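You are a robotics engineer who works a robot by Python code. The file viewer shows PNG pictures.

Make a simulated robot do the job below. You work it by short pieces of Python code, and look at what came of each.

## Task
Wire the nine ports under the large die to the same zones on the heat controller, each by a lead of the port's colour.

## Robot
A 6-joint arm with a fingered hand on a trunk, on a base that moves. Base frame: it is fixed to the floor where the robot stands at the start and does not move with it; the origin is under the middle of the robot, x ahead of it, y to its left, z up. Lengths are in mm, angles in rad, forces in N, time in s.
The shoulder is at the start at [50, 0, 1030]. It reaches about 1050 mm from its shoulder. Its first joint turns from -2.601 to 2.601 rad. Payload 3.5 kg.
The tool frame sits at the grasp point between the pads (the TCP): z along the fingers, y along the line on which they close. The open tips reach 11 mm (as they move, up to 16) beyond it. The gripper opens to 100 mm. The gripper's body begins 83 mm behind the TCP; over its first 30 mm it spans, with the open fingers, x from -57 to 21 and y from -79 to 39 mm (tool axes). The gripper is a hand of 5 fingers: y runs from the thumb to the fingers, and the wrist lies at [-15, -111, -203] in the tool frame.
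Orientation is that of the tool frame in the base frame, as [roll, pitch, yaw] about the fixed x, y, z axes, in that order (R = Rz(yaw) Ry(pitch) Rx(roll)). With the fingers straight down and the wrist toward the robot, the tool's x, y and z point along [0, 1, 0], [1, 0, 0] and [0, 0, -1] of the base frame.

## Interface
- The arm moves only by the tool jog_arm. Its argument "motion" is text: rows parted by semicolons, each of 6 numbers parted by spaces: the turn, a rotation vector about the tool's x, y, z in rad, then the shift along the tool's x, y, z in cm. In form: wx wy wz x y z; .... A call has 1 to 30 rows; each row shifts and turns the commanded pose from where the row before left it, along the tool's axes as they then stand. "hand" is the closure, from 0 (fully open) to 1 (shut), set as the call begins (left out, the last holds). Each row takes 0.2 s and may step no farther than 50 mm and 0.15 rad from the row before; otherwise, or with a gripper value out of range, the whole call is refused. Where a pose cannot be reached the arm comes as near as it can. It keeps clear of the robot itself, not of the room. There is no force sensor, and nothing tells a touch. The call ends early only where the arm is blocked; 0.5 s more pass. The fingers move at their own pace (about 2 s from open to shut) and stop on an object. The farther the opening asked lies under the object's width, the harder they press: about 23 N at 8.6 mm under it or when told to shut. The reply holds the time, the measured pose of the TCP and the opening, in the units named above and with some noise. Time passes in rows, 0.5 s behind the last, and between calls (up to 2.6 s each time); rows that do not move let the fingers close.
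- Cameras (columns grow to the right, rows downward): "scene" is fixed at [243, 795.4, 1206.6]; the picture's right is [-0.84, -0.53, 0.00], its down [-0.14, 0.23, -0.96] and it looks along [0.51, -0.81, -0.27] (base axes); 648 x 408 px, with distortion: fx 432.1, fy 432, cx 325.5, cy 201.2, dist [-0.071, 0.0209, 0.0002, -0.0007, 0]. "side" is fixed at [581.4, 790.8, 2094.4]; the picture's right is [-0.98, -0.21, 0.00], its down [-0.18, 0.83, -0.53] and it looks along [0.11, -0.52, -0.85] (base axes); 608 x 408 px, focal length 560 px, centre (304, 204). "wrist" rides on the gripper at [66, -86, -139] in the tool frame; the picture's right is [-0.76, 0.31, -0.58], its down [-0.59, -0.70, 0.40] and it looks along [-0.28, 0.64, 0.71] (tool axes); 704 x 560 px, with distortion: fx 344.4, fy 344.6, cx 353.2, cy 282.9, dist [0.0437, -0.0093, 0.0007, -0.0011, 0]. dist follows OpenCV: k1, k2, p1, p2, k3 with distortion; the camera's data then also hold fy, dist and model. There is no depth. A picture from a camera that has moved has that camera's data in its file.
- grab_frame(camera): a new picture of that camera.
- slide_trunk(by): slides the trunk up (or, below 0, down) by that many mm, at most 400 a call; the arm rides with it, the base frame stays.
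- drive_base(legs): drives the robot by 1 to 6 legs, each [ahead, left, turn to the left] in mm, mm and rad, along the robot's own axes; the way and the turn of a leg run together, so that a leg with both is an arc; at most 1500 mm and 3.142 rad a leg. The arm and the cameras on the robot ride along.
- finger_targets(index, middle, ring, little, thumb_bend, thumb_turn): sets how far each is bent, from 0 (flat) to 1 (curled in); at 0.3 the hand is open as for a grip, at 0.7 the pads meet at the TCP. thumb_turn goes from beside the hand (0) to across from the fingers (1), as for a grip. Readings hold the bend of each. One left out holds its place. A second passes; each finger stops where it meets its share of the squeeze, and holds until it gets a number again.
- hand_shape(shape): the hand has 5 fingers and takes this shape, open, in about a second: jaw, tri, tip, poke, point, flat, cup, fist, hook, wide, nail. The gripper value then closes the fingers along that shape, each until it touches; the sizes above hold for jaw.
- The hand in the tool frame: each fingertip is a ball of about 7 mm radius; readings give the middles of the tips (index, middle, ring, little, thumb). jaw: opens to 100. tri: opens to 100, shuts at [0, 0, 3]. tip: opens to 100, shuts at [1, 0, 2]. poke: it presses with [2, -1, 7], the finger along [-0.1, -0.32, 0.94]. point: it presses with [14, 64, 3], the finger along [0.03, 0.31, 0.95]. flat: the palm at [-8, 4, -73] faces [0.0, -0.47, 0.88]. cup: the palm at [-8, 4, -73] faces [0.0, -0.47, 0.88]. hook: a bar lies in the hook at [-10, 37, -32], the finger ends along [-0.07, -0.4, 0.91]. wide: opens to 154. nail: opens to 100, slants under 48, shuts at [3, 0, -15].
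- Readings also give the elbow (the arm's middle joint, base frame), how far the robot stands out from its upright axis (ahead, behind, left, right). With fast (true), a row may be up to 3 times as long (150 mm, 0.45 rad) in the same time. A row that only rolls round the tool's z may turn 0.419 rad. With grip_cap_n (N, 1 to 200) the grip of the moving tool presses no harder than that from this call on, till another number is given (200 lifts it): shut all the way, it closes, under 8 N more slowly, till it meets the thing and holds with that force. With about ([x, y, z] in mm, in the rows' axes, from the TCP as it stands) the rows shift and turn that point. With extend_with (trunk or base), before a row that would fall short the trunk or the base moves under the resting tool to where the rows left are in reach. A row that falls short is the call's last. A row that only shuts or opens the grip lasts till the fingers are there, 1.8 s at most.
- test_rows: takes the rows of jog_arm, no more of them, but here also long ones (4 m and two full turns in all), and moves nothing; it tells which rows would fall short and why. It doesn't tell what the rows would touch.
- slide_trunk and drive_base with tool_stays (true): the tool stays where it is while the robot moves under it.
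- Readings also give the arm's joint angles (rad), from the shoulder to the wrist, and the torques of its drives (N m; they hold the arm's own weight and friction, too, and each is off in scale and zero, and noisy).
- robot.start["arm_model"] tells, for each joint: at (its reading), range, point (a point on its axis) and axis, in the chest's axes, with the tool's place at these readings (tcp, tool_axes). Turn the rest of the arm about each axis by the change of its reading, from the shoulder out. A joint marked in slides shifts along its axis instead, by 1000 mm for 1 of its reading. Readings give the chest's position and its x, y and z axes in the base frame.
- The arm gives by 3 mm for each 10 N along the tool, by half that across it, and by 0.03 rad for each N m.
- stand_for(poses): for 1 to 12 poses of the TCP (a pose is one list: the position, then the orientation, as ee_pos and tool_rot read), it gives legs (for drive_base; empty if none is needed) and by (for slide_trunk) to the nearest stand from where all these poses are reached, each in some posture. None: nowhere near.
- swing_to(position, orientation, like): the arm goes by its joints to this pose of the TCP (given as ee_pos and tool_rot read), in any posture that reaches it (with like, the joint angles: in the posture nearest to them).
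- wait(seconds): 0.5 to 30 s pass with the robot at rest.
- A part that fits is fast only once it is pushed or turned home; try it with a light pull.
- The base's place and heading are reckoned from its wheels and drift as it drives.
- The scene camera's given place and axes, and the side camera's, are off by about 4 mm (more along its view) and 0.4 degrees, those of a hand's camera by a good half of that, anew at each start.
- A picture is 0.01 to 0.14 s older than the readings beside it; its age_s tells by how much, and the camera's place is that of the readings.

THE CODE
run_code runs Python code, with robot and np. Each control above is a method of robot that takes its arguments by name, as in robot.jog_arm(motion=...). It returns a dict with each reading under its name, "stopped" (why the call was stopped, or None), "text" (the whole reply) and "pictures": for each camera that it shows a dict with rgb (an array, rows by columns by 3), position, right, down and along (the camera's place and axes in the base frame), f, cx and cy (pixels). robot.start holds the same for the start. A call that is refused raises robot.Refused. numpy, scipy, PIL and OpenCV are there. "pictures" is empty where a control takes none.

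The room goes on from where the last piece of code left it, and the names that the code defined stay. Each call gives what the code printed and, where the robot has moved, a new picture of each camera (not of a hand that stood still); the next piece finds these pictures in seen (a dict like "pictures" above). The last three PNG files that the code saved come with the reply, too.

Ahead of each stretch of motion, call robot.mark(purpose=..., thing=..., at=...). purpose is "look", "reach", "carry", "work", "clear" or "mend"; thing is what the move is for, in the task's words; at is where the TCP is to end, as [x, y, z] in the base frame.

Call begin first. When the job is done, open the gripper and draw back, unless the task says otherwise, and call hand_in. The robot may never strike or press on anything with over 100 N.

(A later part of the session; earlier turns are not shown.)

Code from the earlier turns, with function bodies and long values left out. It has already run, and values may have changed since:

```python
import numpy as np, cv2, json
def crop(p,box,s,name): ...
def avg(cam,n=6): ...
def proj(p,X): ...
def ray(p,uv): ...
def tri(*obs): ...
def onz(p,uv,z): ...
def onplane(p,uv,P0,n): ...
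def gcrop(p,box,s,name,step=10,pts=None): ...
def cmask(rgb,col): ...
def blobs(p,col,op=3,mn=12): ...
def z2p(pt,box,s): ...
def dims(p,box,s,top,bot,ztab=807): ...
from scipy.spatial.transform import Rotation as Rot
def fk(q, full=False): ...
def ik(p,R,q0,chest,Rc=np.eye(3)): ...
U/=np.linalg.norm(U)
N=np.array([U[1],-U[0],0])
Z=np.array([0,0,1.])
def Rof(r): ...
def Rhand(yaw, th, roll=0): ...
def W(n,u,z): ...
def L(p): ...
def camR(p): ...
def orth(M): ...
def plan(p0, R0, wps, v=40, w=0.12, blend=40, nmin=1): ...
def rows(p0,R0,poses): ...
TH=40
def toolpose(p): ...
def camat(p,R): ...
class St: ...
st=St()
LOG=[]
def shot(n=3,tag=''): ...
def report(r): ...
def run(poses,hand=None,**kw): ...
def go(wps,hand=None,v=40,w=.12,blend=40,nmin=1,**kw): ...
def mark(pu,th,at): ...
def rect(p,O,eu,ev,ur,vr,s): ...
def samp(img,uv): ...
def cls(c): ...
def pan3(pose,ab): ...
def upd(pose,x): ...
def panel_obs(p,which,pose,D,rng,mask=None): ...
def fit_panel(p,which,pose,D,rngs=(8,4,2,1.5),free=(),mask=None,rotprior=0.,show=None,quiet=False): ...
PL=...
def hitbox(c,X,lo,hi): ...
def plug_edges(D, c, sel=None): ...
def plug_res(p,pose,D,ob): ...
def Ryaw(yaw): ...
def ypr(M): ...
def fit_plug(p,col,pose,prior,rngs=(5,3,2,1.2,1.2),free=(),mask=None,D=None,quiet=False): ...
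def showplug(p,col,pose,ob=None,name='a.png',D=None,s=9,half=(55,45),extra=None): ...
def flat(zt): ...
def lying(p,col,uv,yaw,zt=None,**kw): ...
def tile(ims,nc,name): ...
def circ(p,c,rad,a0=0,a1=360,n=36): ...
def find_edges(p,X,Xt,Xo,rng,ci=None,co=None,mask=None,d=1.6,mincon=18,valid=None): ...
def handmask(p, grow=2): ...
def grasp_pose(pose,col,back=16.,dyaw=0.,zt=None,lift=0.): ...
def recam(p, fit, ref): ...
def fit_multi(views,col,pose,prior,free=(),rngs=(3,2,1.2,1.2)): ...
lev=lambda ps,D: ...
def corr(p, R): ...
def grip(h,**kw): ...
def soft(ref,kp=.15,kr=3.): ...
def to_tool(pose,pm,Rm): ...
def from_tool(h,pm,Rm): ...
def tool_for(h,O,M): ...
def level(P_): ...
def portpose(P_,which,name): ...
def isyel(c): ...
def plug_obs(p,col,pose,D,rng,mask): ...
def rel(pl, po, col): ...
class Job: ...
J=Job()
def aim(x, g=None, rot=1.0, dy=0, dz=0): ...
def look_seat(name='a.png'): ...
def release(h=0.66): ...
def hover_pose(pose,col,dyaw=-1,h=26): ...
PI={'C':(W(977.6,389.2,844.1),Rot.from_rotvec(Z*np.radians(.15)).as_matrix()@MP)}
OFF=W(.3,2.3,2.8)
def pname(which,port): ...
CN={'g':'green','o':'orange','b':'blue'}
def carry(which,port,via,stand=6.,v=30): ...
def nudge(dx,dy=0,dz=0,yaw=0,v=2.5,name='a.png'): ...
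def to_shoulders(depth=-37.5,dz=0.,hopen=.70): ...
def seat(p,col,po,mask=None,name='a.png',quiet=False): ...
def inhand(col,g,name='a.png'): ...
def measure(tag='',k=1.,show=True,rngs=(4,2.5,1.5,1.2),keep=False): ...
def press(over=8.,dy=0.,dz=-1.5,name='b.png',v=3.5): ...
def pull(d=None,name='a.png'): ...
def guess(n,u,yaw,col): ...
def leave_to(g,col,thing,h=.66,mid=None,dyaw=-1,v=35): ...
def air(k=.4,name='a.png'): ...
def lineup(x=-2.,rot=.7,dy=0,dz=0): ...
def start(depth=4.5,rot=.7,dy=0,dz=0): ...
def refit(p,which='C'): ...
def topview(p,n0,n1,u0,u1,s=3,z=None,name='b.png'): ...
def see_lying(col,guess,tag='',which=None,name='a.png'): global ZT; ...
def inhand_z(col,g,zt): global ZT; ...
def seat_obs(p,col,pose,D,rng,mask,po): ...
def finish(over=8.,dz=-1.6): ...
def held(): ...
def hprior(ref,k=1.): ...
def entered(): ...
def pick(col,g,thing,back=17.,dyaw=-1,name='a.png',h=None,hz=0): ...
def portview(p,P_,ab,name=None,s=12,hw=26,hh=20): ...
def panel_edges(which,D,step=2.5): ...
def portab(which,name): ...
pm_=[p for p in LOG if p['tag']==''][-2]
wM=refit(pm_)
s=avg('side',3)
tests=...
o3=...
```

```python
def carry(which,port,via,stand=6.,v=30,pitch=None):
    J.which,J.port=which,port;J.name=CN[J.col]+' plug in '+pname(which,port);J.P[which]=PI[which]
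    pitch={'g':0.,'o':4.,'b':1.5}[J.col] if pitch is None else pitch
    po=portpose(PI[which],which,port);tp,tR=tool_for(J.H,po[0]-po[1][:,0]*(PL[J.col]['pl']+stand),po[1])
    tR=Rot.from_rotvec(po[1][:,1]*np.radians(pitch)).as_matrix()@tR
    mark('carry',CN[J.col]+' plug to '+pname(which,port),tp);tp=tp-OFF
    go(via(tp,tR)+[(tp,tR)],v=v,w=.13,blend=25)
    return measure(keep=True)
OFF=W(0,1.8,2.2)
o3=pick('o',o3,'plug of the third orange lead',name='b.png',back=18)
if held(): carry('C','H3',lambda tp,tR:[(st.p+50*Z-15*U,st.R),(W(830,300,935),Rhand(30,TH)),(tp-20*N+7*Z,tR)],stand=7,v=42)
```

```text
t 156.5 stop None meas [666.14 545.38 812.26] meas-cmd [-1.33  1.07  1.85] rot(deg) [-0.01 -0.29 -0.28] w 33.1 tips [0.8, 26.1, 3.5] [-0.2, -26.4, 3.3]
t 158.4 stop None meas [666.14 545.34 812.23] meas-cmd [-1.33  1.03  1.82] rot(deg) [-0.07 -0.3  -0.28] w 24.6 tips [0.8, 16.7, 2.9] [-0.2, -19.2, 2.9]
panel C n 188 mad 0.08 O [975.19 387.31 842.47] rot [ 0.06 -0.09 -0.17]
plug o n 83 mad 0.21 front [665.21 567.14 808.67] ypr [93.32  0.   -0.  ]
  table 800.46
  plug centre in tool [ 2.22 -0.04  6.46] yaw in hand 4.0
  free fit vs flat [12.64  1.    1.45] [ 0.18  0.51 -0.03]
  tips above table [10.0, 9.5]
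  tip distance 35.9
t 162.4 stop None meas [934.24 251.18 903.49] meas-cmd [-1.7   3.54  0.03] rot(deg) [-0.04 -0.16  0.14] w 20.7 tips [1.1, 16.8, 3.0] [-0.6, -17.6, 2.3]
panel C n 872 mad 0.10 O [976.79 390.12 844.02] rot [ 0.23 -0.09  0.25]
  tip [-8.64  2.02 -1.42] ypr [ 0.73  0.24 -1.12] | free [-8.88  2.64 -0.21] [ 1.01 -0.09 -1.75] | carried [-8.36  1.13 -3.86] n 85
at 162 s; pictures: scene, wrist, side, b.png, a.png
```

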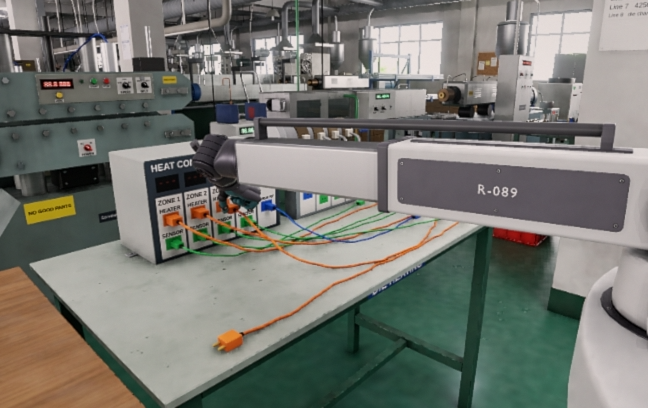

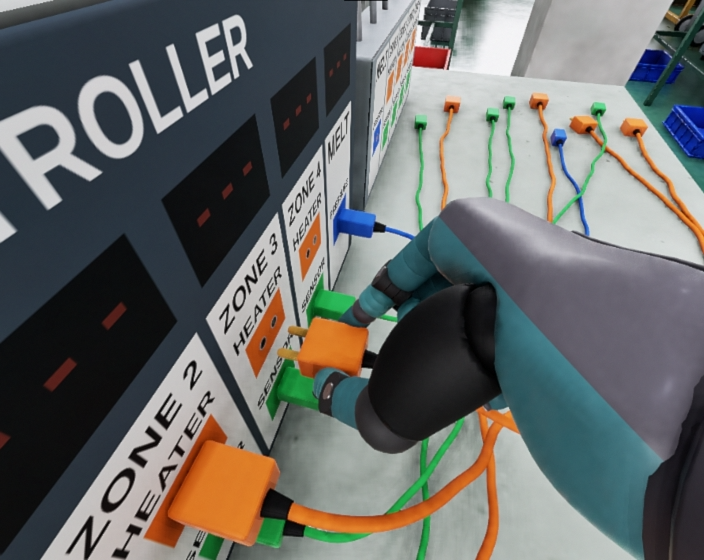

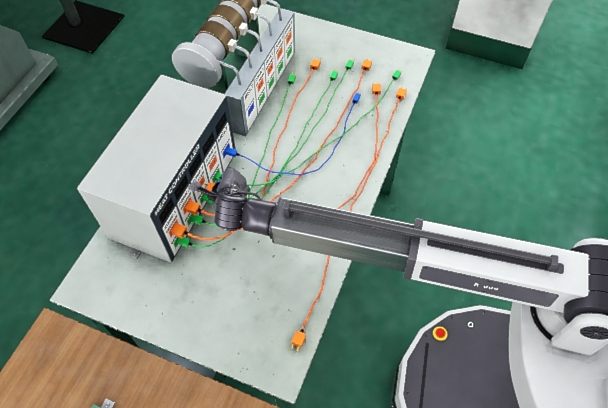

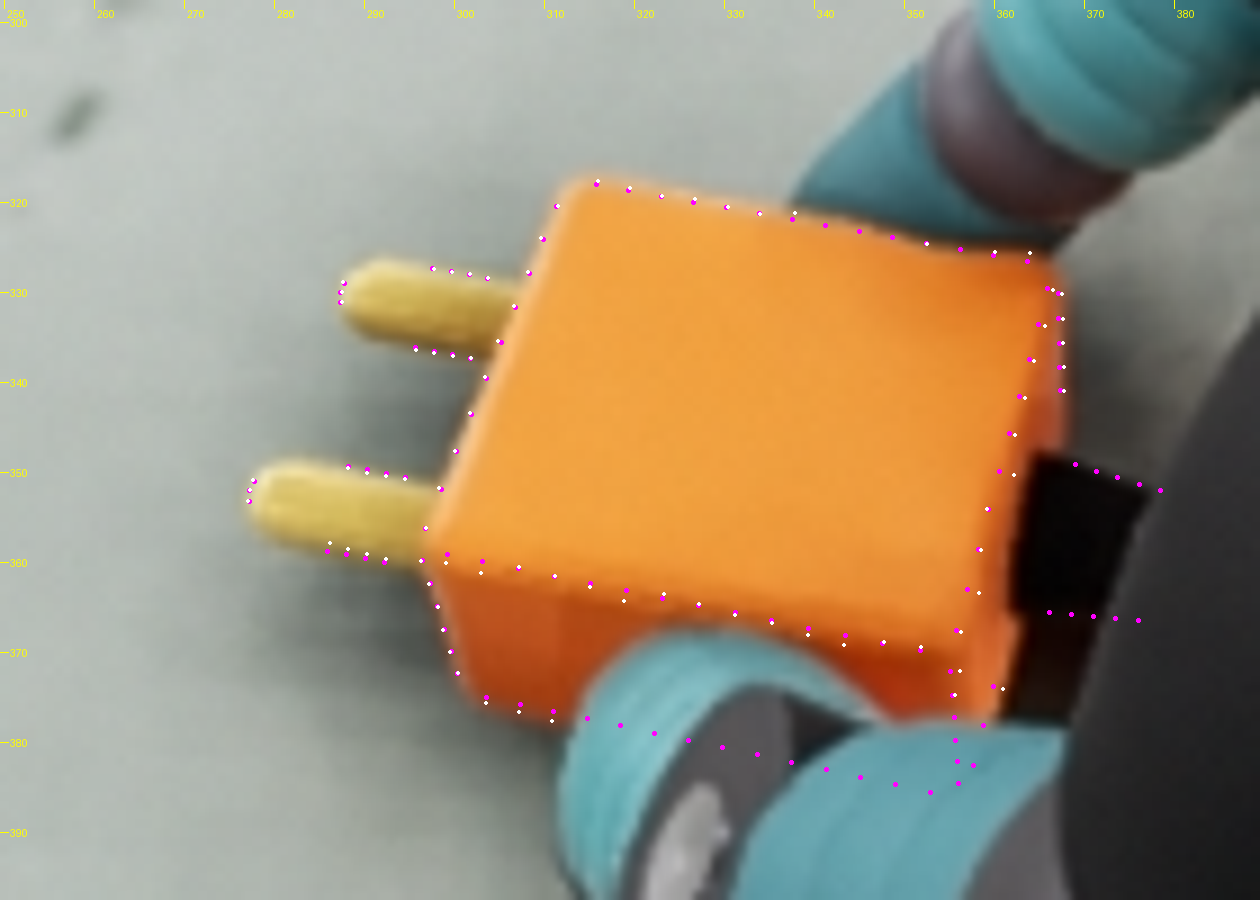

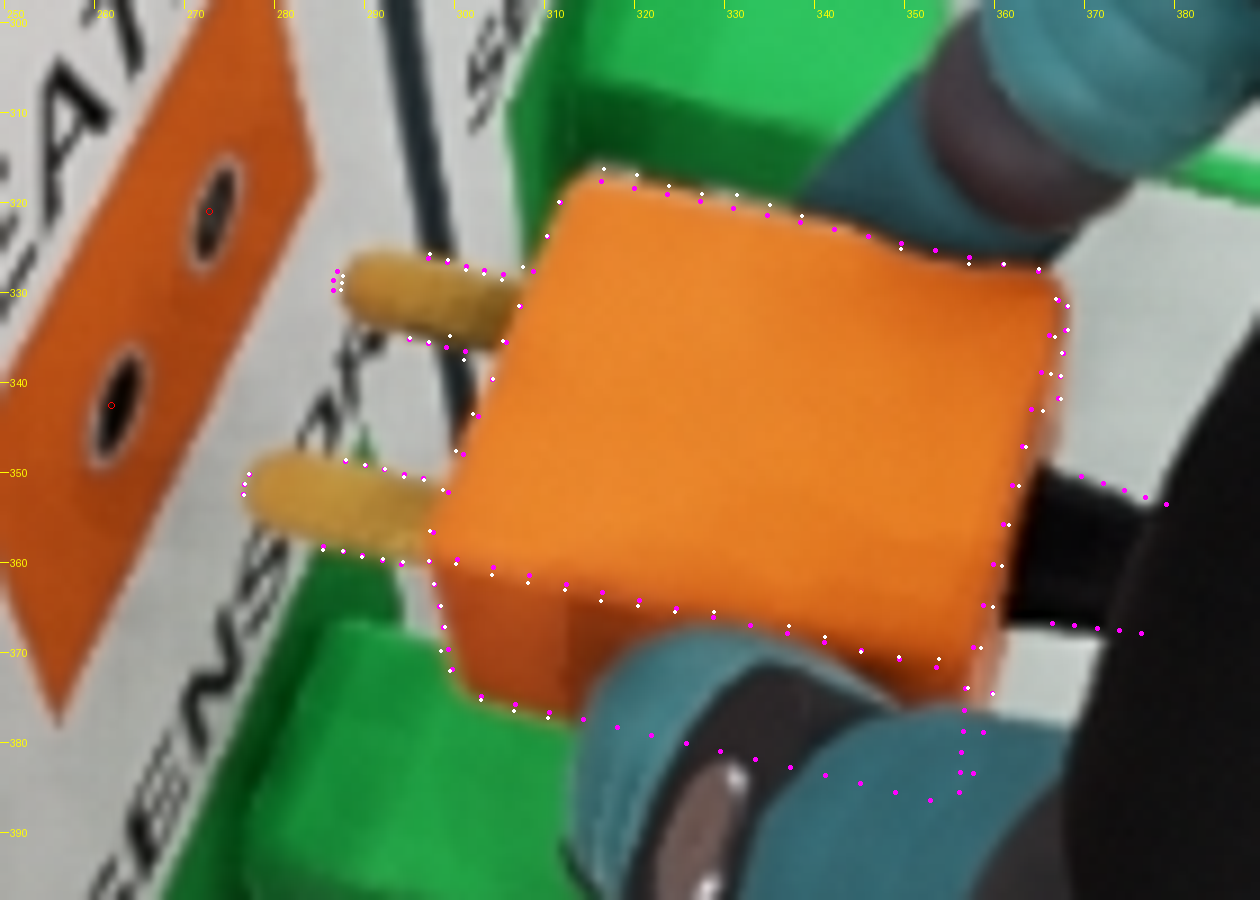

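```python
J.g=J.gfree;J.H=to_tool(J.gfree,st.pm,st.Rm)
def drift(k=.6): 
    # part of the servo's lag that a slow move will take up
    d=L(OFF-(st.pm-st.p));return k*d[1],k*d[2]
dy,dz=drift();print(dy,dz)
lineup(-2.5,rot=.5,dy=-dy,dz=-dz-.3)
```

```text
-1.045125832530053 1.301778218246086
t 163.2 stop None meas [940.48 249.25 903.26] meas-cmd [-1.84  2.9   1.17] rot(deg) [-0.01 -0.05  0.14] w 20.7 tips [1.1, 16.8, 3.0] [-0.6, -17.6, 2.3]
panel C n 844 mad 0.11 O [976.55 389.53 843.79] rot [ 0.21 -0.04  0.22]
  tip [-2.35  1.3  -0.09] ypr [ 0.53  0.06 -0.23] | free [-2.48  1.7   0.85] [ 0.6  -0.3  -0.75] | carried [-2.38  0.99 -0.33] n 75
at 163 s; pictures: scene, wrist, side, a.png
```

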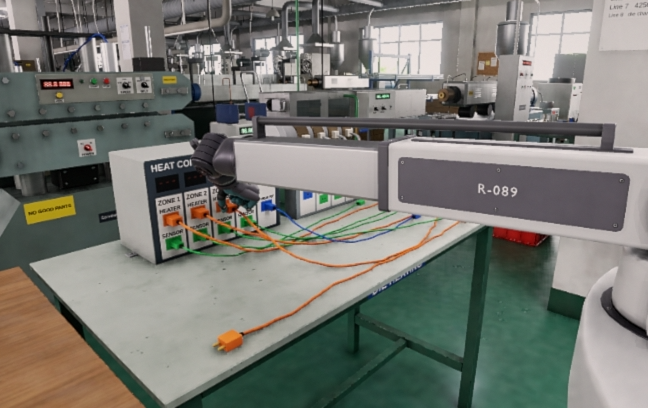

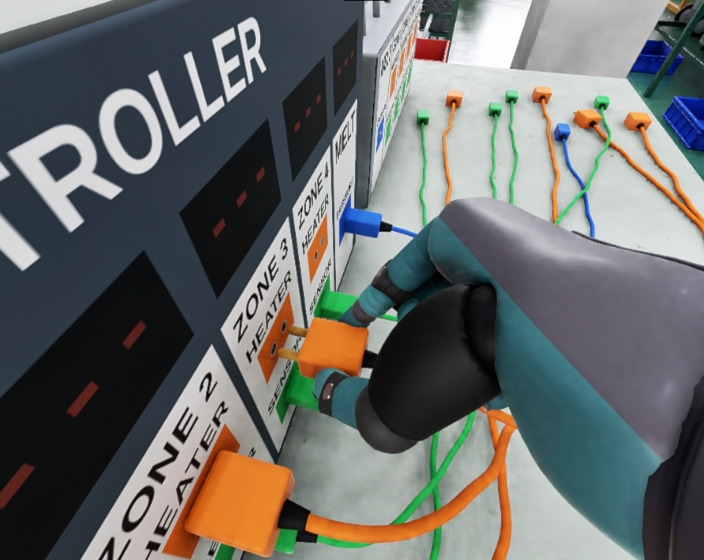

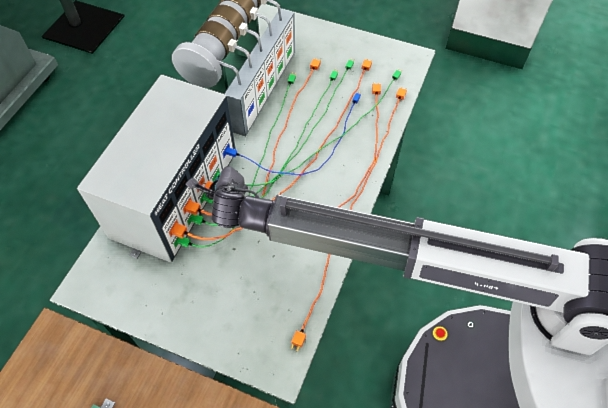

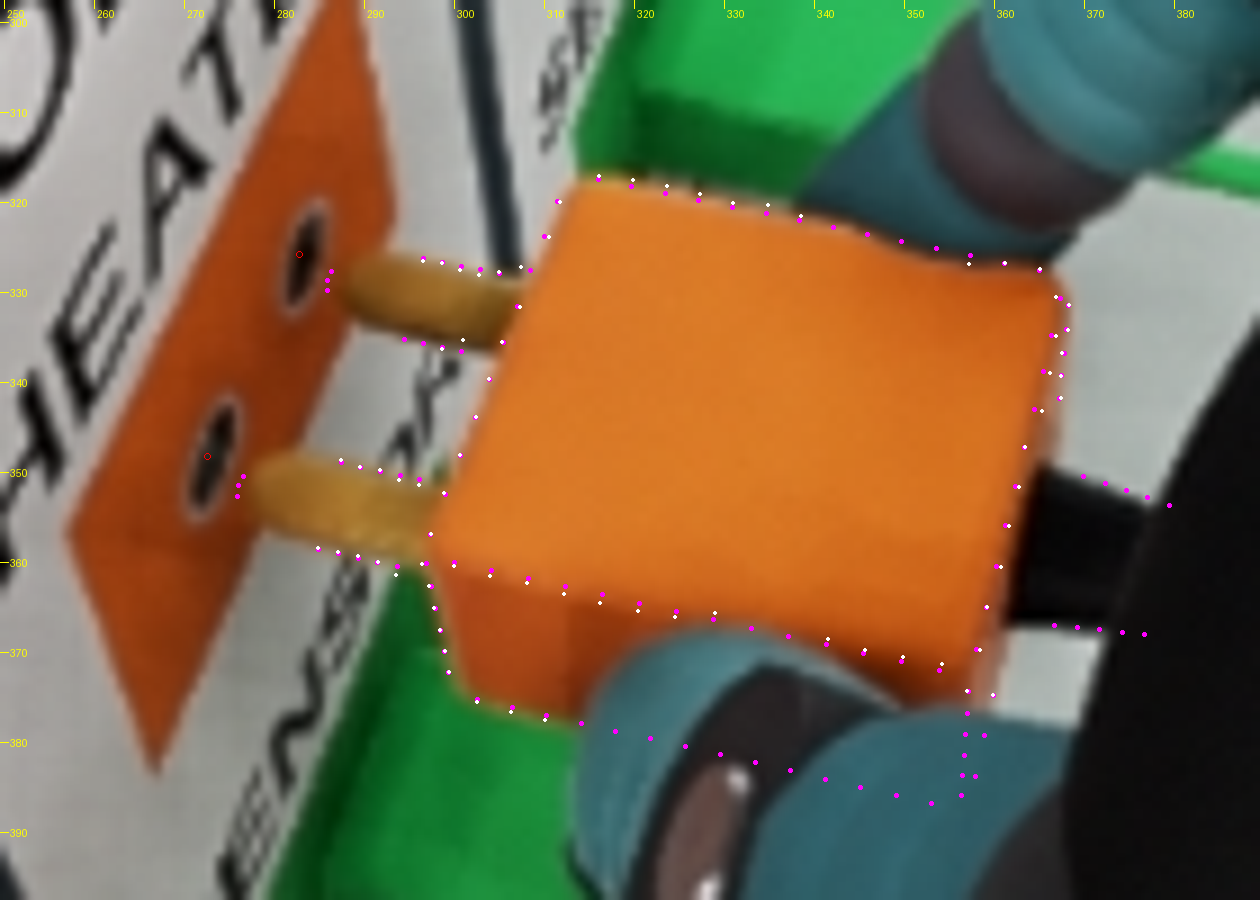

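```python
start(depth=5,rot=0,dy=.2,dz=-.5);J.I.save('c.png')
if entered(): finish(dz=-1.3)
```

```text
t 164.4 stop None meas [947.36 247.53 905.02] meas-cmd [-2.32  2.26  3.35] rot(deg) [-0.03 -0.14  0.1 ] w 20.7 tips [1.1, 16.8, 3.0] [-0.6, -17.6, 2.3]
[-0.34, 32.54, -1.62, 1.24, -1.17, 0.31, -0.23]
panel C n 761 mad 0.12 O [976.85 388.98 845.53] rot [ 0.24 -0.12  0.16]
  tip [4.17 0.16 0.09] ypr [ 1.08 -0.38 -0.48] | free [4.05 0.64 0.67] [ 1.35 -0.51  0.13] | carried [ 4.41 -0.18 -0.2 ] n 65
t 166.0 stop None meas [959.94 246.67 904.12] meas-cmd [-6.77 -0.27  3.71] rot(deg) [-0.02  0.1  -0.14] w 21.5 tips [1.0, 17.0, 3.6] [-2.2, -18.2, 1.6]
  seat gap -0.26 yz [ 0.01 -0.02] ypr [ 0.94 -1.1   0.38] score 51
  hand depth -18.24 torques [-2.05, 33.82, -1.48, 18.14, -1.02, 2.28, 0.17]
t 167.2 stop None meas [955.93 247.57 903.02] meas-cmd [-0.48  1.47  1.31] rot(deg) [-0.22 -0.17  0.26] w 22.0 tips [1.8, 16.5, 3.8] [1.3, -17.8, 2.5]
  seat gap -0.17 yz [ 0.07 -0.04] ypr [ 0.23 -1.42  0.62] score 49
  hand depth -21.53 torques [-0.83, 31.38, -1.69, -3.11, -0.71, -0.1, -0.11]
at 167 s; pictures: scene, wrist, side, c.png, b.png, a.png
```

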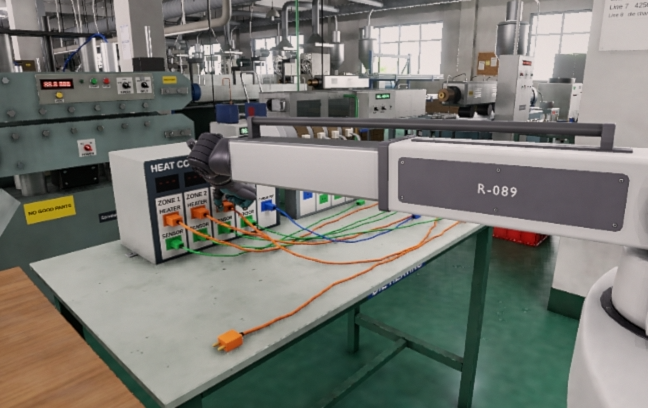

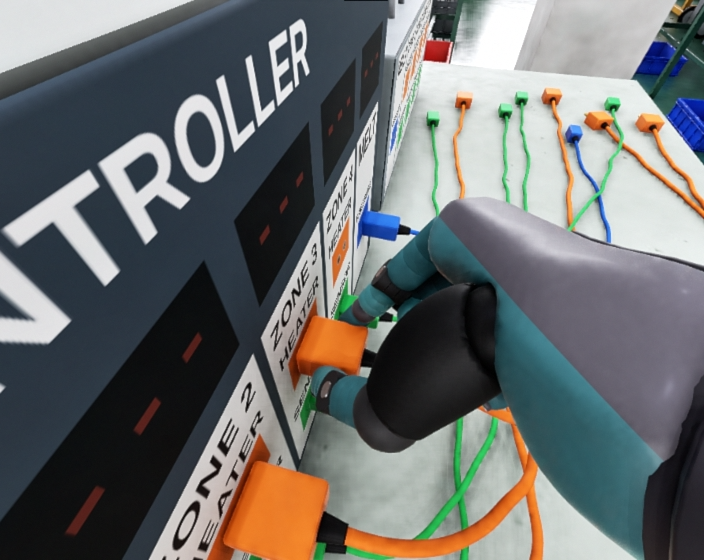

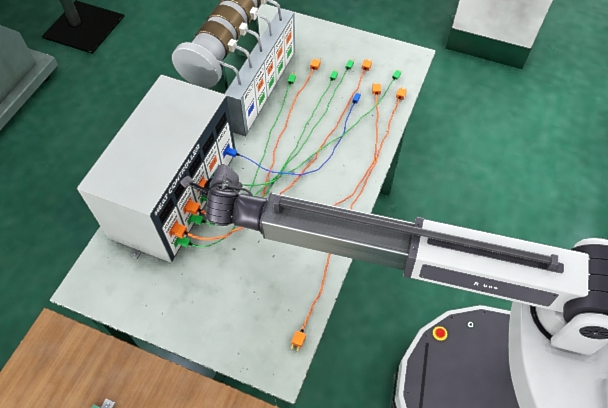

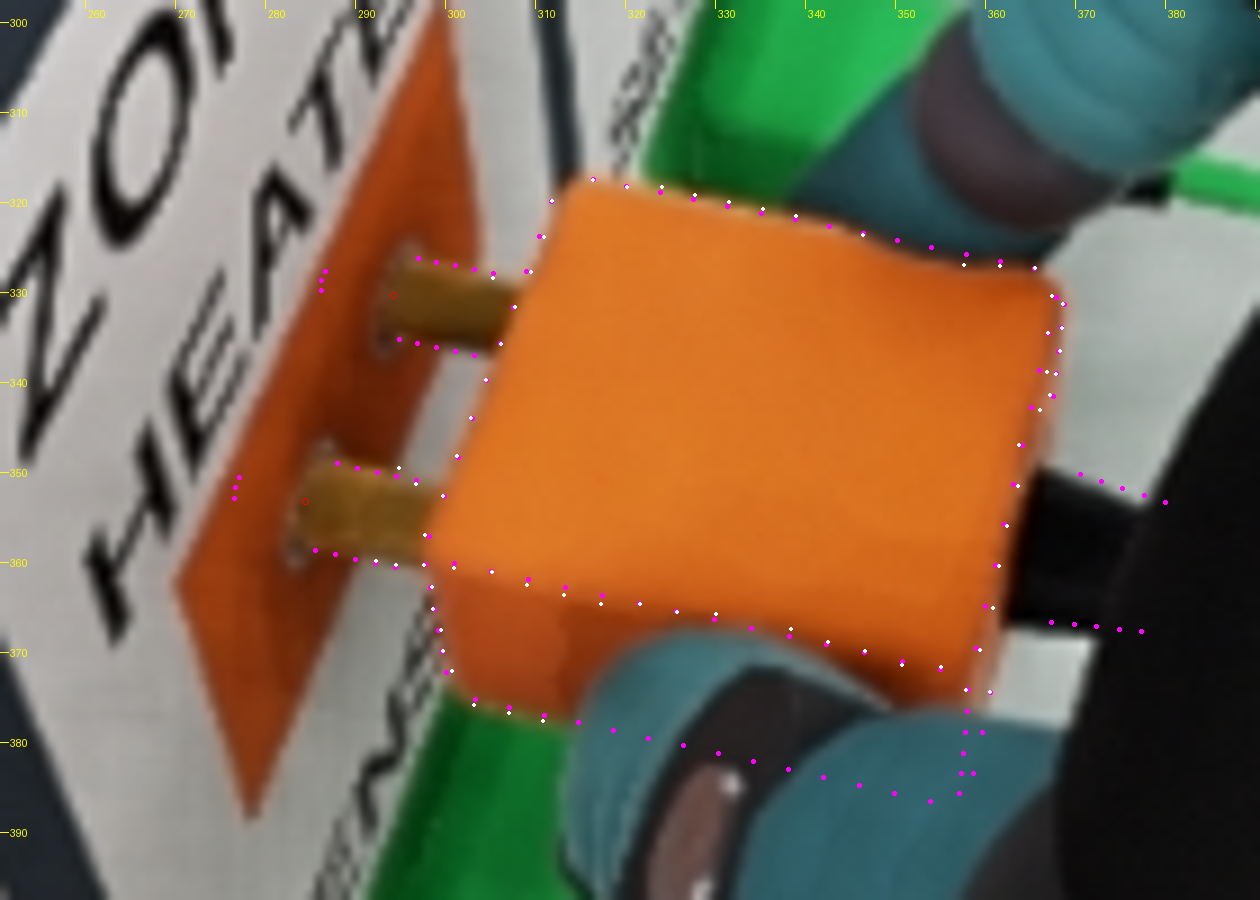

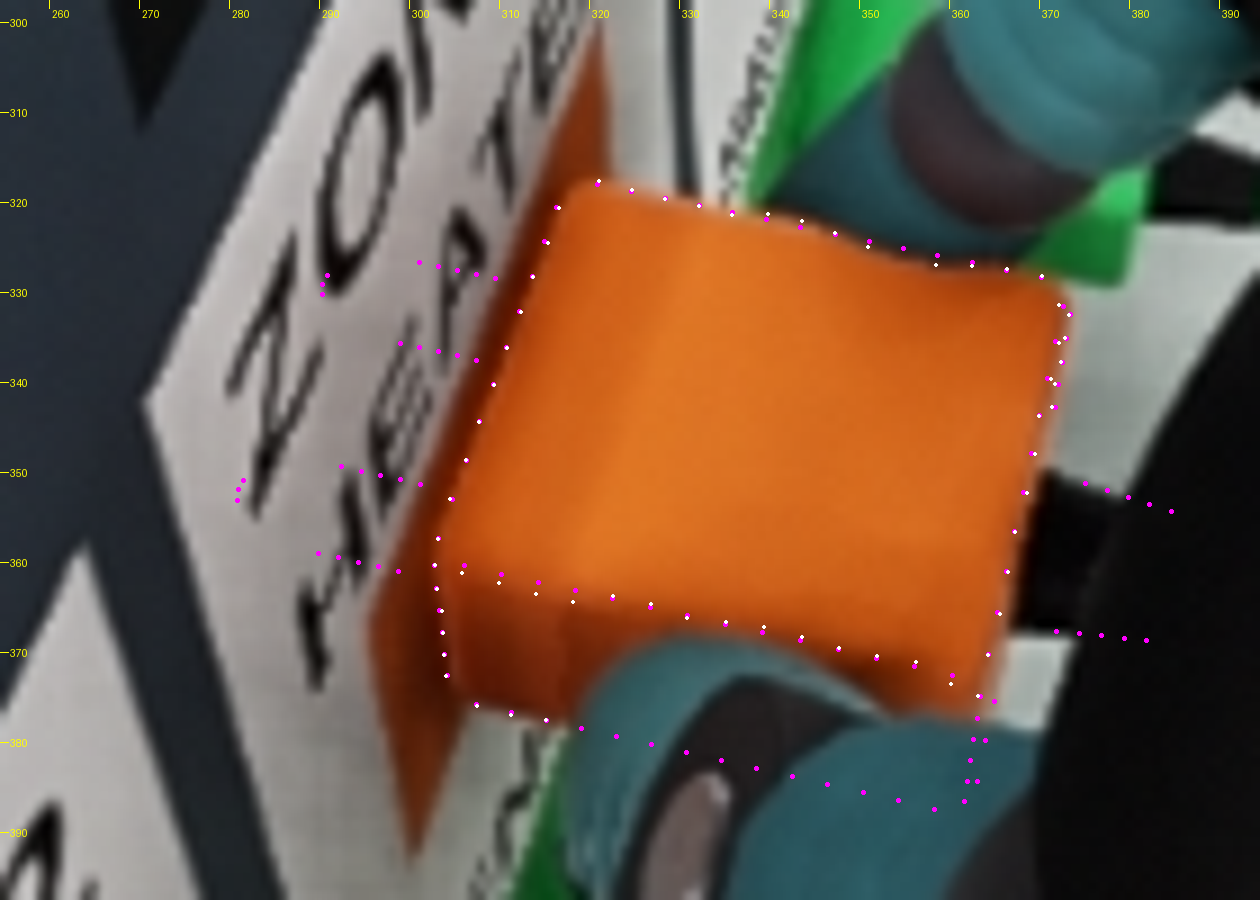

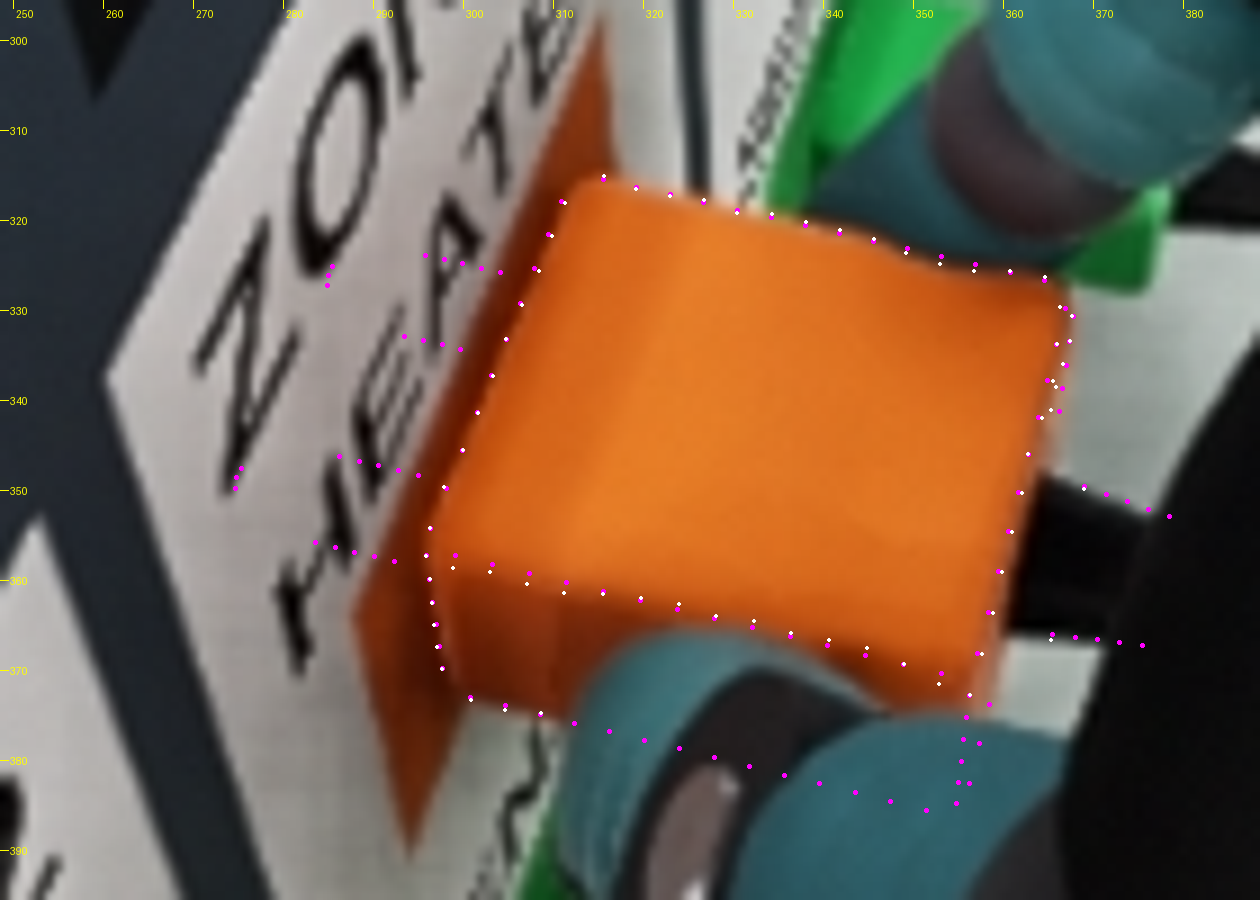

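```python
print(st.p, ypr(st.R), st.r['text'])
```

```text
[984.9   72.48 901.7 ] [  -4.96  -35.56 -178.99] time_s: 167.2
ee_pos: [985.2, 77.3, 901.9]
tool_rot: [-3.126, -0.625, -0.256]
width: 22.0
shape: tip
bend: [0.62, 1.0, 1.0, 1.0, 0.61, 1.0]
fingertips: [[1.8, 16.5, 3.8], [-8.1, -16.4, -48.9], [-22.7, -20.5, -54.1], [-31.4, -17.0, -62.9], [1.3, -17.8, 2.5]]
joint angles: [0.058, 1.531, 0.0, 0.286, -0.806, -1.189, 2.159]
joint torques: [-0.83, 31.38, -1.69, -3.11, -0.71, -0.1, -0.11]
elbow: [788.1, 221.9, 1065.7]
joints allow a turn about the tool's z of: [0.524, -1.396]
trunk travel left (down, up): [-585.0, 125.0]
robot x, y, heading: [72.3, 256.9, -0.004]
stands out: [934.0, 338.0, 313.0, 315.0]
chest position: [72.0, 260.3, 1091.2]
chest axes: [[1.0, -0.0028, 0.0001], [0.0028, 1.0, -0.0004], [-0.0001, 0.0004, 1.0]]
at 167 s; pictures: none, as the robot has not moved
```

```python
ps=avg('side');pc=avg('scene')
gcrop(ps,(0,0,608,408),2,'a.png',step=50)
gcrop(pc,(0,0,648,408),2,'b.png',step=50)
```

```text
at 167 s; pictures: a.png, b.png
```

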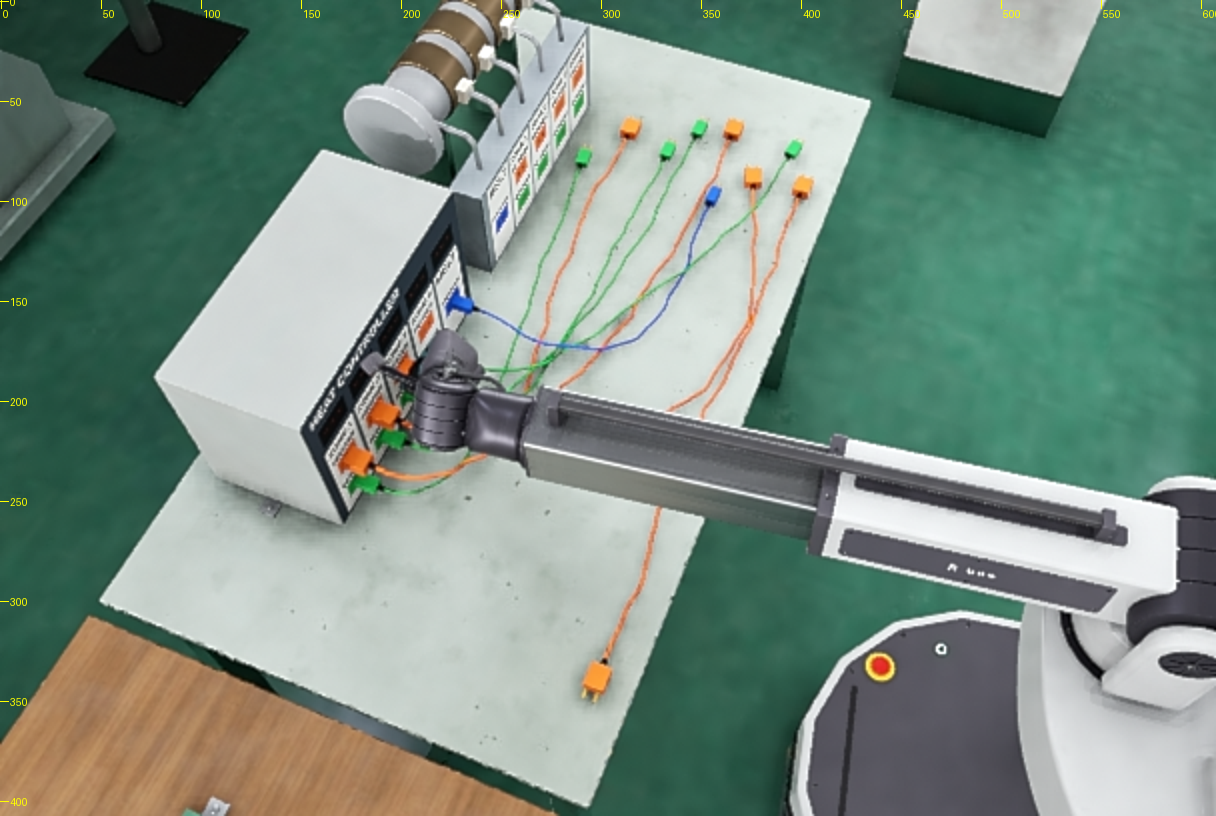

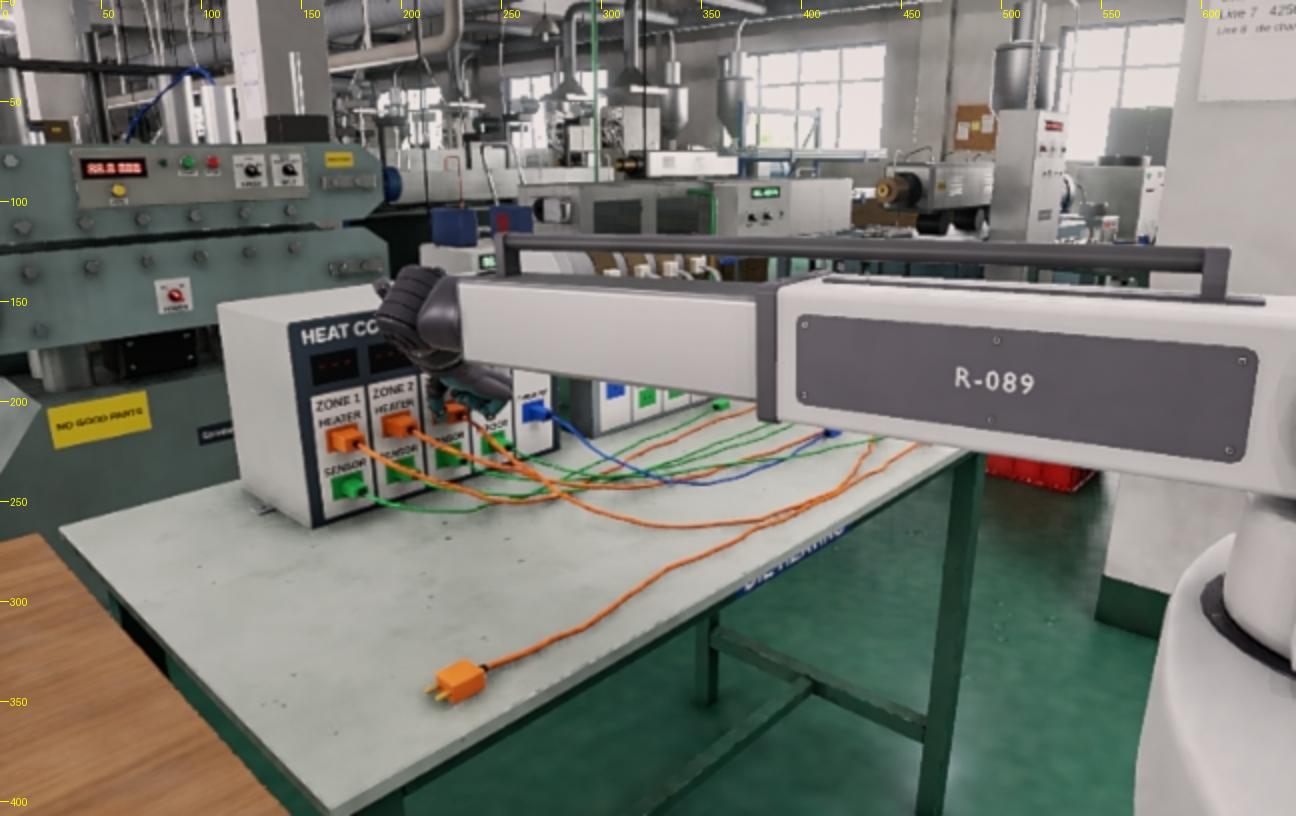

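```python
ZT=802.8
topview(ps,540,1000,-480,140,s=2,name='a.png')
topview(ps,540,1000,100,600,s=2,name='b.png')
q0=[-0.2,1.4,0,.2,-1,-1.2,1.5]
def poses_pick(n,u,yaw,col):
    g=guess(n,u,yaw,col);return [hover_pose(g,col),grasp_pose(g,col,back=17,dyaw=-1)]
def poses_ins(u,z):
    R=Rhand(0,TH);return [(W(977.5-45,u,z),R),(W(977.5-10,u,z),R)]
def chk(poses,chest,hd=0.,q0=q0):
    out=[]
    for p,R in poses:
        q,ok=ik(p,R,q0,chest,Rot.from_euler('z',hd).as_matrix());out.append((ok,np.round(q[[0,1,3,4,5,6]],2)))
    return out
for ch in [(25,268,1091),(10,120,1091),(25,268,1200),(40,100,1091),(60,60,1091)]:
    print(ch)
    c=W(*ch)
    for nm,ps_ in [('o4L',poses_pick(602.5,500.5,90,'o')),('H4',poses_ins(179.2,902))]:
        print('  ',nm,chk(ps_,c))
```

```text
(25, 268, 1091)
   o4L [(False, array([ 0.  ,  1.32, -0.05,  0.74, -0.61, -0.03])), (False, array([-0.01,  1.27, -0.04,  0.79, -0.56, -0.08]))]
   H4 [(np.True_, array([ 0.16,  1.51,  0.24, -0.81, -1.  ,  2.11])), (np.True_, array([ 0.16,  1.51,  0.27, -0.81, -1.01,  2.1 ]))]
(10, 120, 1091)
   o4L [(np.True_, array([-0.3 ,  1.35,  0.01,  0.37, -0.48,  0.49])), (np.True_, array([-0.31,  1.3 ,  0.02,  0.38, -0.43,  0.47]))]
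   H4 [(np.True_, array([-0.04,  1.51,  0.27, -0.87, -1.15,  2.25])), (np.True_, array([-0.03,  1.52,  0.3 , -0.87, -1.15,  2.24]))]
(25, 268, 1200)
   o4L [(False, array([ 0.  ,  1.1 , -0.01,  1.04, -0.47, -0.37])), (np.True_, array([-0.01,  1.05,  0.01,  1.11, -0.43, -0.45]))]
   H4 [(np.True_, array([ 0.16,  1.36,  0.25, -0.89, -0.91,  2.24])), (np.True_, array([ 0.16,  1.37,  0.29, -0.89, -0.91,  2.23]))]
(40, 100, 1091)
   o4L [(False, array([-0.37,  1.35, -0.  ,  0.26, -0.45,  0.62])), (np.True_, array([-0.38,  1.3 ,  0.01,  0.27, -0.4 ,  0.62]))]
   H4 [(np.True_, array([-0.08,  1.51,  0.24, -0.88, -1.18,  2.28])), (np.True_, array([-0.07,  1.51,  0.28, -0.88, -1.17,  2.27]))]
(60, 60, 1091)
   o4L [(np.True_, array([-0.46,  1.35,  0.  ,  0.09, -0.44,  0.83])), (np.True_, array([-0.47,  1.3 ,  0.01,  0.08, -0.39,  0.85]))]
   H4 [(np.True_, array([-0.14,  1.51,  0.24, -0.89, -1.23,  2.32])), (np.True_, array([-0.12,  1.51,  0.27, -0.89, -1.22,  2.31]))]
at 167 s; pictures: a.png, b.png
```

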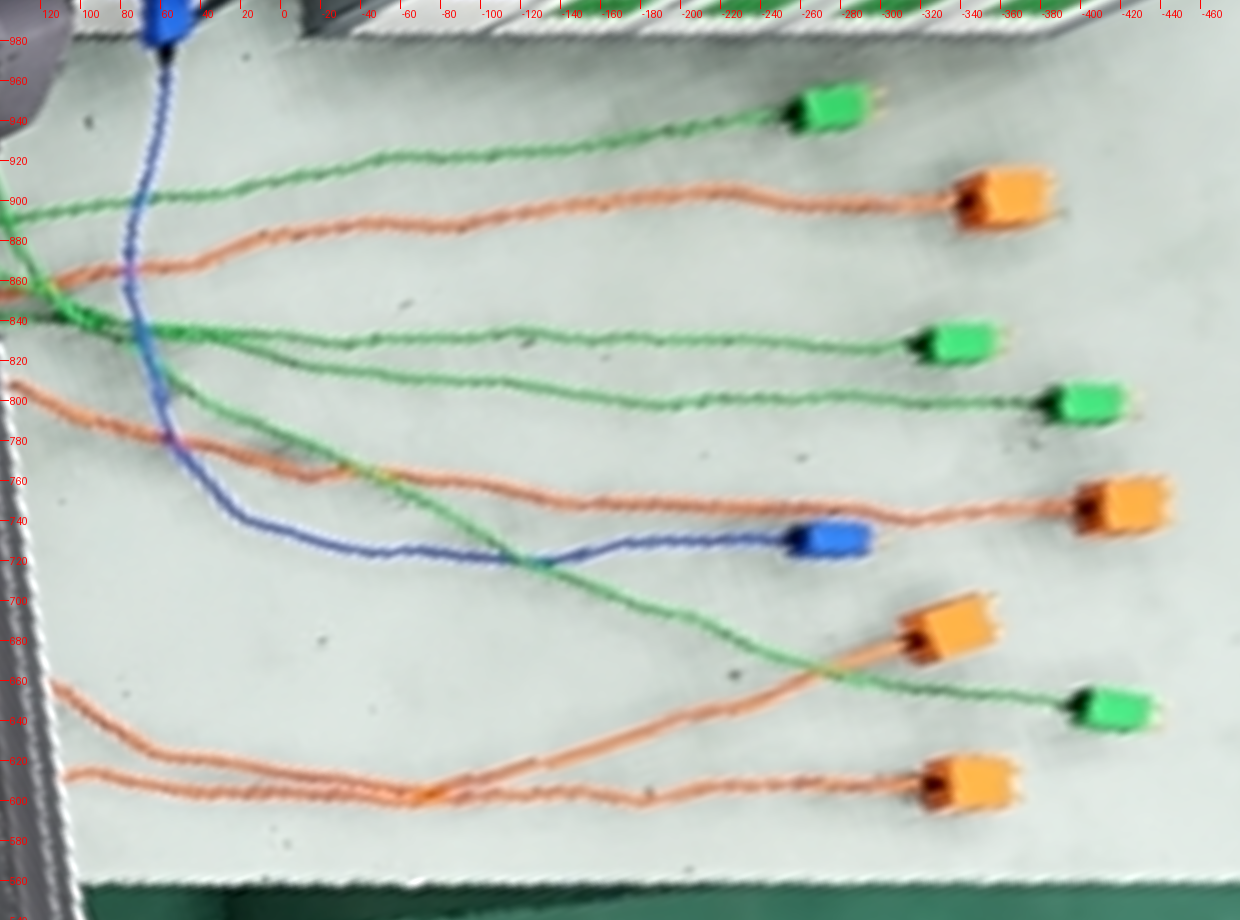

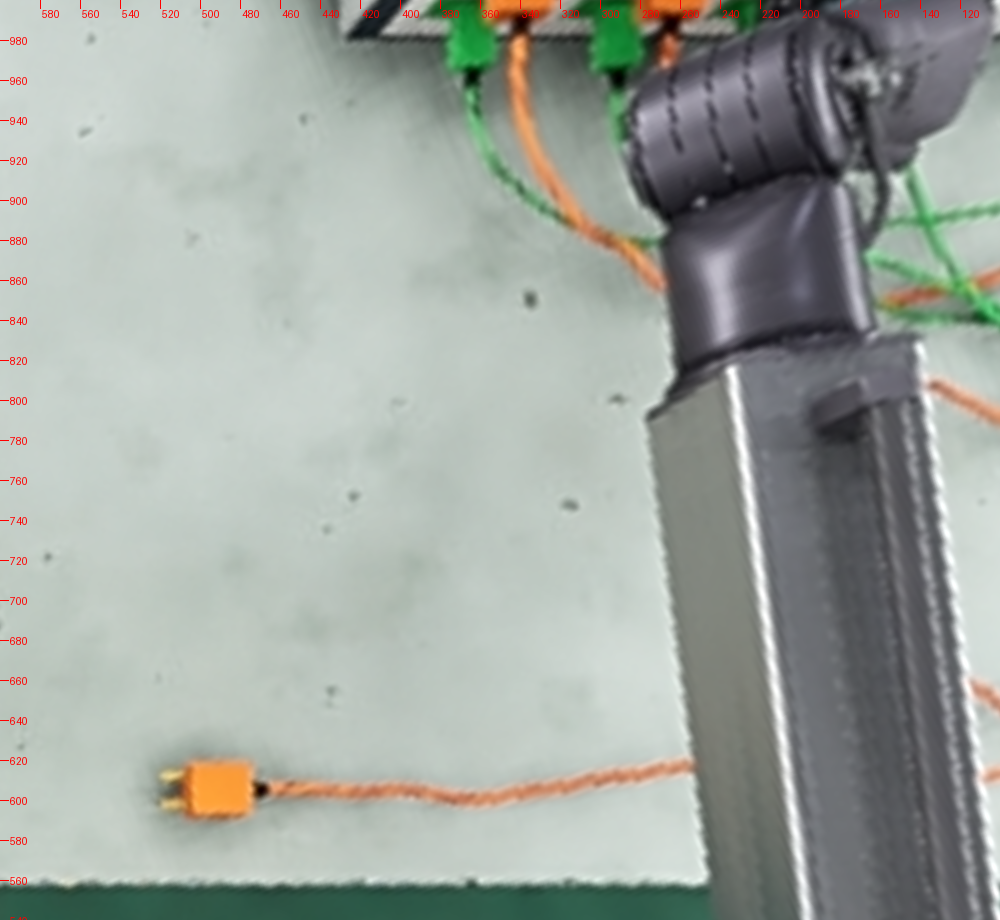

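```python
def marg(q):
    m=[(q[3]-0)/.05,(0.33-q[3])/.05,(3.0-abs(q[6]))/.2,(2.01-abs(q[5]))/.2,(2.86-abs(q[4]))/.2,(q[1]-.66)/.2]
    return min(m)
tasks={'o4L':poses_pick(602.5,500.5,90,'o'),'H4':poses_ins(179.2,902)[1:],
 'g1':poses_pick(942,-268,-40,'g')[1:],'o1':poses_pick(897,-355,-52,'o')[1:],'g2':poses_pick(827,-335,-80,'g'),'g3':poses_pick(798,-400,-88,'g'),
 'o2':poses_pick(745,-420,-90,'o'),'b':poses_pick(730,-272,-90,'b'),'g4':poses_pick(645,-412,-95,'g'),'o4':poses_pick(607,-342,-90,'o'),
 'S4':poses_ins(-328,844)[1:],'M':poses_ins(-48,872)[:1]}
def scan(ch,names=None,hd=0.):
    c=W(*ch);o={}
    for k,ps_ in tasks.items():
        if names and k not in names: continue
        qs=[ik(p,R,[0.2,1.4,0,.2,-1,-1.2,2.3] if k!='o4L' else [-.5,1.3,0,.05,0,-.4,.8],c,Rot.from_euler('z',hd).as_matrix())[0] for p,R in ps_]
        q=min(qs,key=marg);o[k]=(round(marg(q),1),np.round(q[[3,4,5,6]],2))
    return o
for ch in [(130,-60,1091),(130,0,1091),(130,60,1091),(130,120,1091),(130,0,1030),(130,-60,1030),(100,0,1030),(100,0,980)]:
    o=scan(ch);print(ch,' '.join(f'{k}:{v[0]}' for k,v in o.items()))
for k,v in scan((130,0,1030)).items(): print(k,v)
```

```text
(130, -60, 1091) o4L:0.7 H4:1.6 g1:1.5 o1:1.4 g2:-0.1 g3:-0.2 o2:-0.2 b:-1.0 g4:-0.4 o4:-0.5 S4:2.7 M:2.9
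(130, 0, 1091) o4L:-0.2 H4:2.1 g1:1.4 o1:1.2 g2:0.2 g3:0.1 o2:0.1 b:-0.6 g4:-0.0 o4:-0.1 S4:2.4 M:2.7
(130, 60, 1091) o4L:-1.0 H4:2.5 g1:1.2 o1:0.9 g2:0.5 g3:0.1 o2:0.4 b:-0.3 g4:0.3 o4:0.2 S4:2.0 M:2.7
(130, 120, 1091) o4L:-1.7 H4:2.9 g1:0.9 o1:0.4 g2:0.1 g3:-0.4 o2:0.2 b:0.0 g4:0.5 o4:0.5 S4:1.4 M:2.8
(130, 0, 1030) o4L:-0.4 H4:2.1 g1:1.5 o1:1.4 g2:0.5 g3:0.4 o2:0.5 b:-0.3 g4:0.3 o4:0.2 S4:2.5 M:2.6
(130, -60, 1030) o4L:0.6 H4:1.6 g1:1.6 o1:1.6 g2:0.2 g3:0.1 o2:0.2 b:-0.7 g4:-0.0 o4:-0.2 S4:2.9 M:2.8
(100, 0, 1030) o4L:0.0 H4:1.6 g1:0.9 o1:0.8 g2:0.5 g3:0.2 o2:0.4 b:-0.3 g4:0.2 o4:0.2 S4:2.0 M:3.2
(100, 0, 980) o4L:0.0 H4:1.5 g1:1.0 o1:0.8 g2:0.3 g3:0.1 o2:0.2 b:-0.5 g4:0.1 o4:0.0 S4:2.0 M:3.3
o4L (np.float64(-0.4), array([-0.02, -0.22, -0.58,  1.22]))
H4 (np.float64(2.1), array([ 0.22, -0.89, -1.36,  2.32]))
g1 (np.float64(1.5), array([ 0.25, -0.92, -1.41,  2.52]))
o1 (np.float64(1.4), array([ 0.26, -0.92, -1.49,  2.58]))
g2 (np.float64(0.5), array([ 0.28, -0.83, -1.87,  2.89]))
g3 (np.float64(0.4), array([ 0.29, -0.83, -1.93,  2.9 ]))
o2 (np.float64(0.5), array([ 0.26, -0.83, -1.88,  2.91]))
b (np.float64(-0.3), array([ 0.2 , -0.75, -2.02,  3.06]))
g4 (np.float64(0.3), array([ 0.18, -0.81, -1.9 ,  2.94]))
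o4 (np.float64(0.2), array([ 0.1 , -0.81, -1.89,  2.95]))
S4 (np.float64(2.5), array([ 0.2 , -0.61, -0.77,  1.76]))
M (np.float64(2.6), array([ 0.13, -0.82, -1.08,  2.13]))
at 167 s; pictures: none, as the robot has not moved
```

```python
names=[k for k in tasks if k not in('o4L','H4')]
res=[]
for n in (130,160,190):
  for u in (60,110,160,210):
    for z in (1000,1040,1091):
        o=scan((n,u,z),names);res.append((min(v[0] for v in o.values()),n,u,z,' '.join(f'{k}:{v[0]}' for k,v in o.items())))
for r_ in sorted(res,reverse=True)[:8]: print(r_)
for ch in [(10,120,1091),(-10,150,1091),(0,110,1091),(-20,160,1091),(-30,200,1091)]:
    o=scan(ch,['o4L','H4']);print(ch,o)
```

```text
(np.float64(0.4), 190, 160, 1040, 'g1:1.9 o1:1.3 g2:1.0 g3:0.4 o2:0.9 b:0.6 g4:1.1 o4:1.2 S4:2.2 M:1.6')
(np.float64(0.4), 190, 160, 1000, 'g1:2.0 o1:1.4 g2:1.1 g3:0.4 o2:1.0 b:0.6 g4:1.2 o4:1.3 S4:2.2 M:1.6')
(np.float64(0.3), 190, 110, 1040, 'g1:2.2 o1:1.8 g2:1.0 g3:0.9 o2:1.0 b:0.3 g4:0.9 o4:0.9 S4:2.7 M:1.5')
(np.float64(0.3), 190, 110, 1000, 'g1:2.3 o1:1.8 g2:1.1 g3:0.9 o2:1.0 b:0.3 g4:0.9 o4:1.1 S4:2.7 M:1.5')
(np.float64(0.3), 160, 110, 1040, 'g1:1.6 o1:1.2 g2:0.9 g3:0.4 o2:0.9 b:0.3 g4:0.8 o4:0.8 S4:2.2 M:2.1')
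(np.float64(0.2), 190, 160, 1091, 'g1:1.7 o1:1.2 g2:0.9 g3:0.2 o2:0.8 b:0.3 g4:0.8 o4:0.8 S4:2.1 M:1.7')
(np.float64(0.2), 160, 110, 1000, 'g1:1.7 o1:1.3 g2:1.0 g3:0.4 o2:0.9 b:0.2 g4:0.8 o4:0.9 S4:2.2 M:2.1')
(np.float64(0.0), 190, 110, 1091, 'g1:2.1 o1:1.6 g2:0.8 g3:0.7 o2:0.7 b:0.0 g4:0.6 o4:0.6 S4:2.6 M:1.5')
(10, 120, 1091) {'o4L': (np.float64(0.3), array([ 0.01,  0.37, -0.48,  0.49])), 'H4': (np.float64(0.5), array([ 0.3 , -0.87, -1.15,  2.24]))}
(-10, 150, 1091) {'o4L': (np.float64(0.4), array([ 0.02,  0.47, -0.51,  0.35])), 'H4': (np.float64(0.3), array([ 0.32, -0.86, -1.12,  2.21]))}
(0, 110, 1091) {'o4L': (np.float64(0.5), array([ 0.03,  0.35, -0.48,  0.51])), 'H4': (np.float64(0.3), array([ 0.32, -0.87, -1.16,  2.25]))}
(-20, 160, 1091) {'o4L': (np.float64(0.5), array([ 0.02,  0.5 , -0.53,  0.31])), 'H4': (np.float64(0.1), array([ 0.33, -0.85, -1.11,  2.2 ]))}
(-30, 200, 1091) {'o4L': (np.float64(0.4), array([ 0.02,  0.6 , -0.57,  0.17])), 'H4': (np.float64(-0.0), array([ 0.33, -0.84, -1.07,  2.16]))}
at 167 s; pictures: none, as the robot has not moved
```

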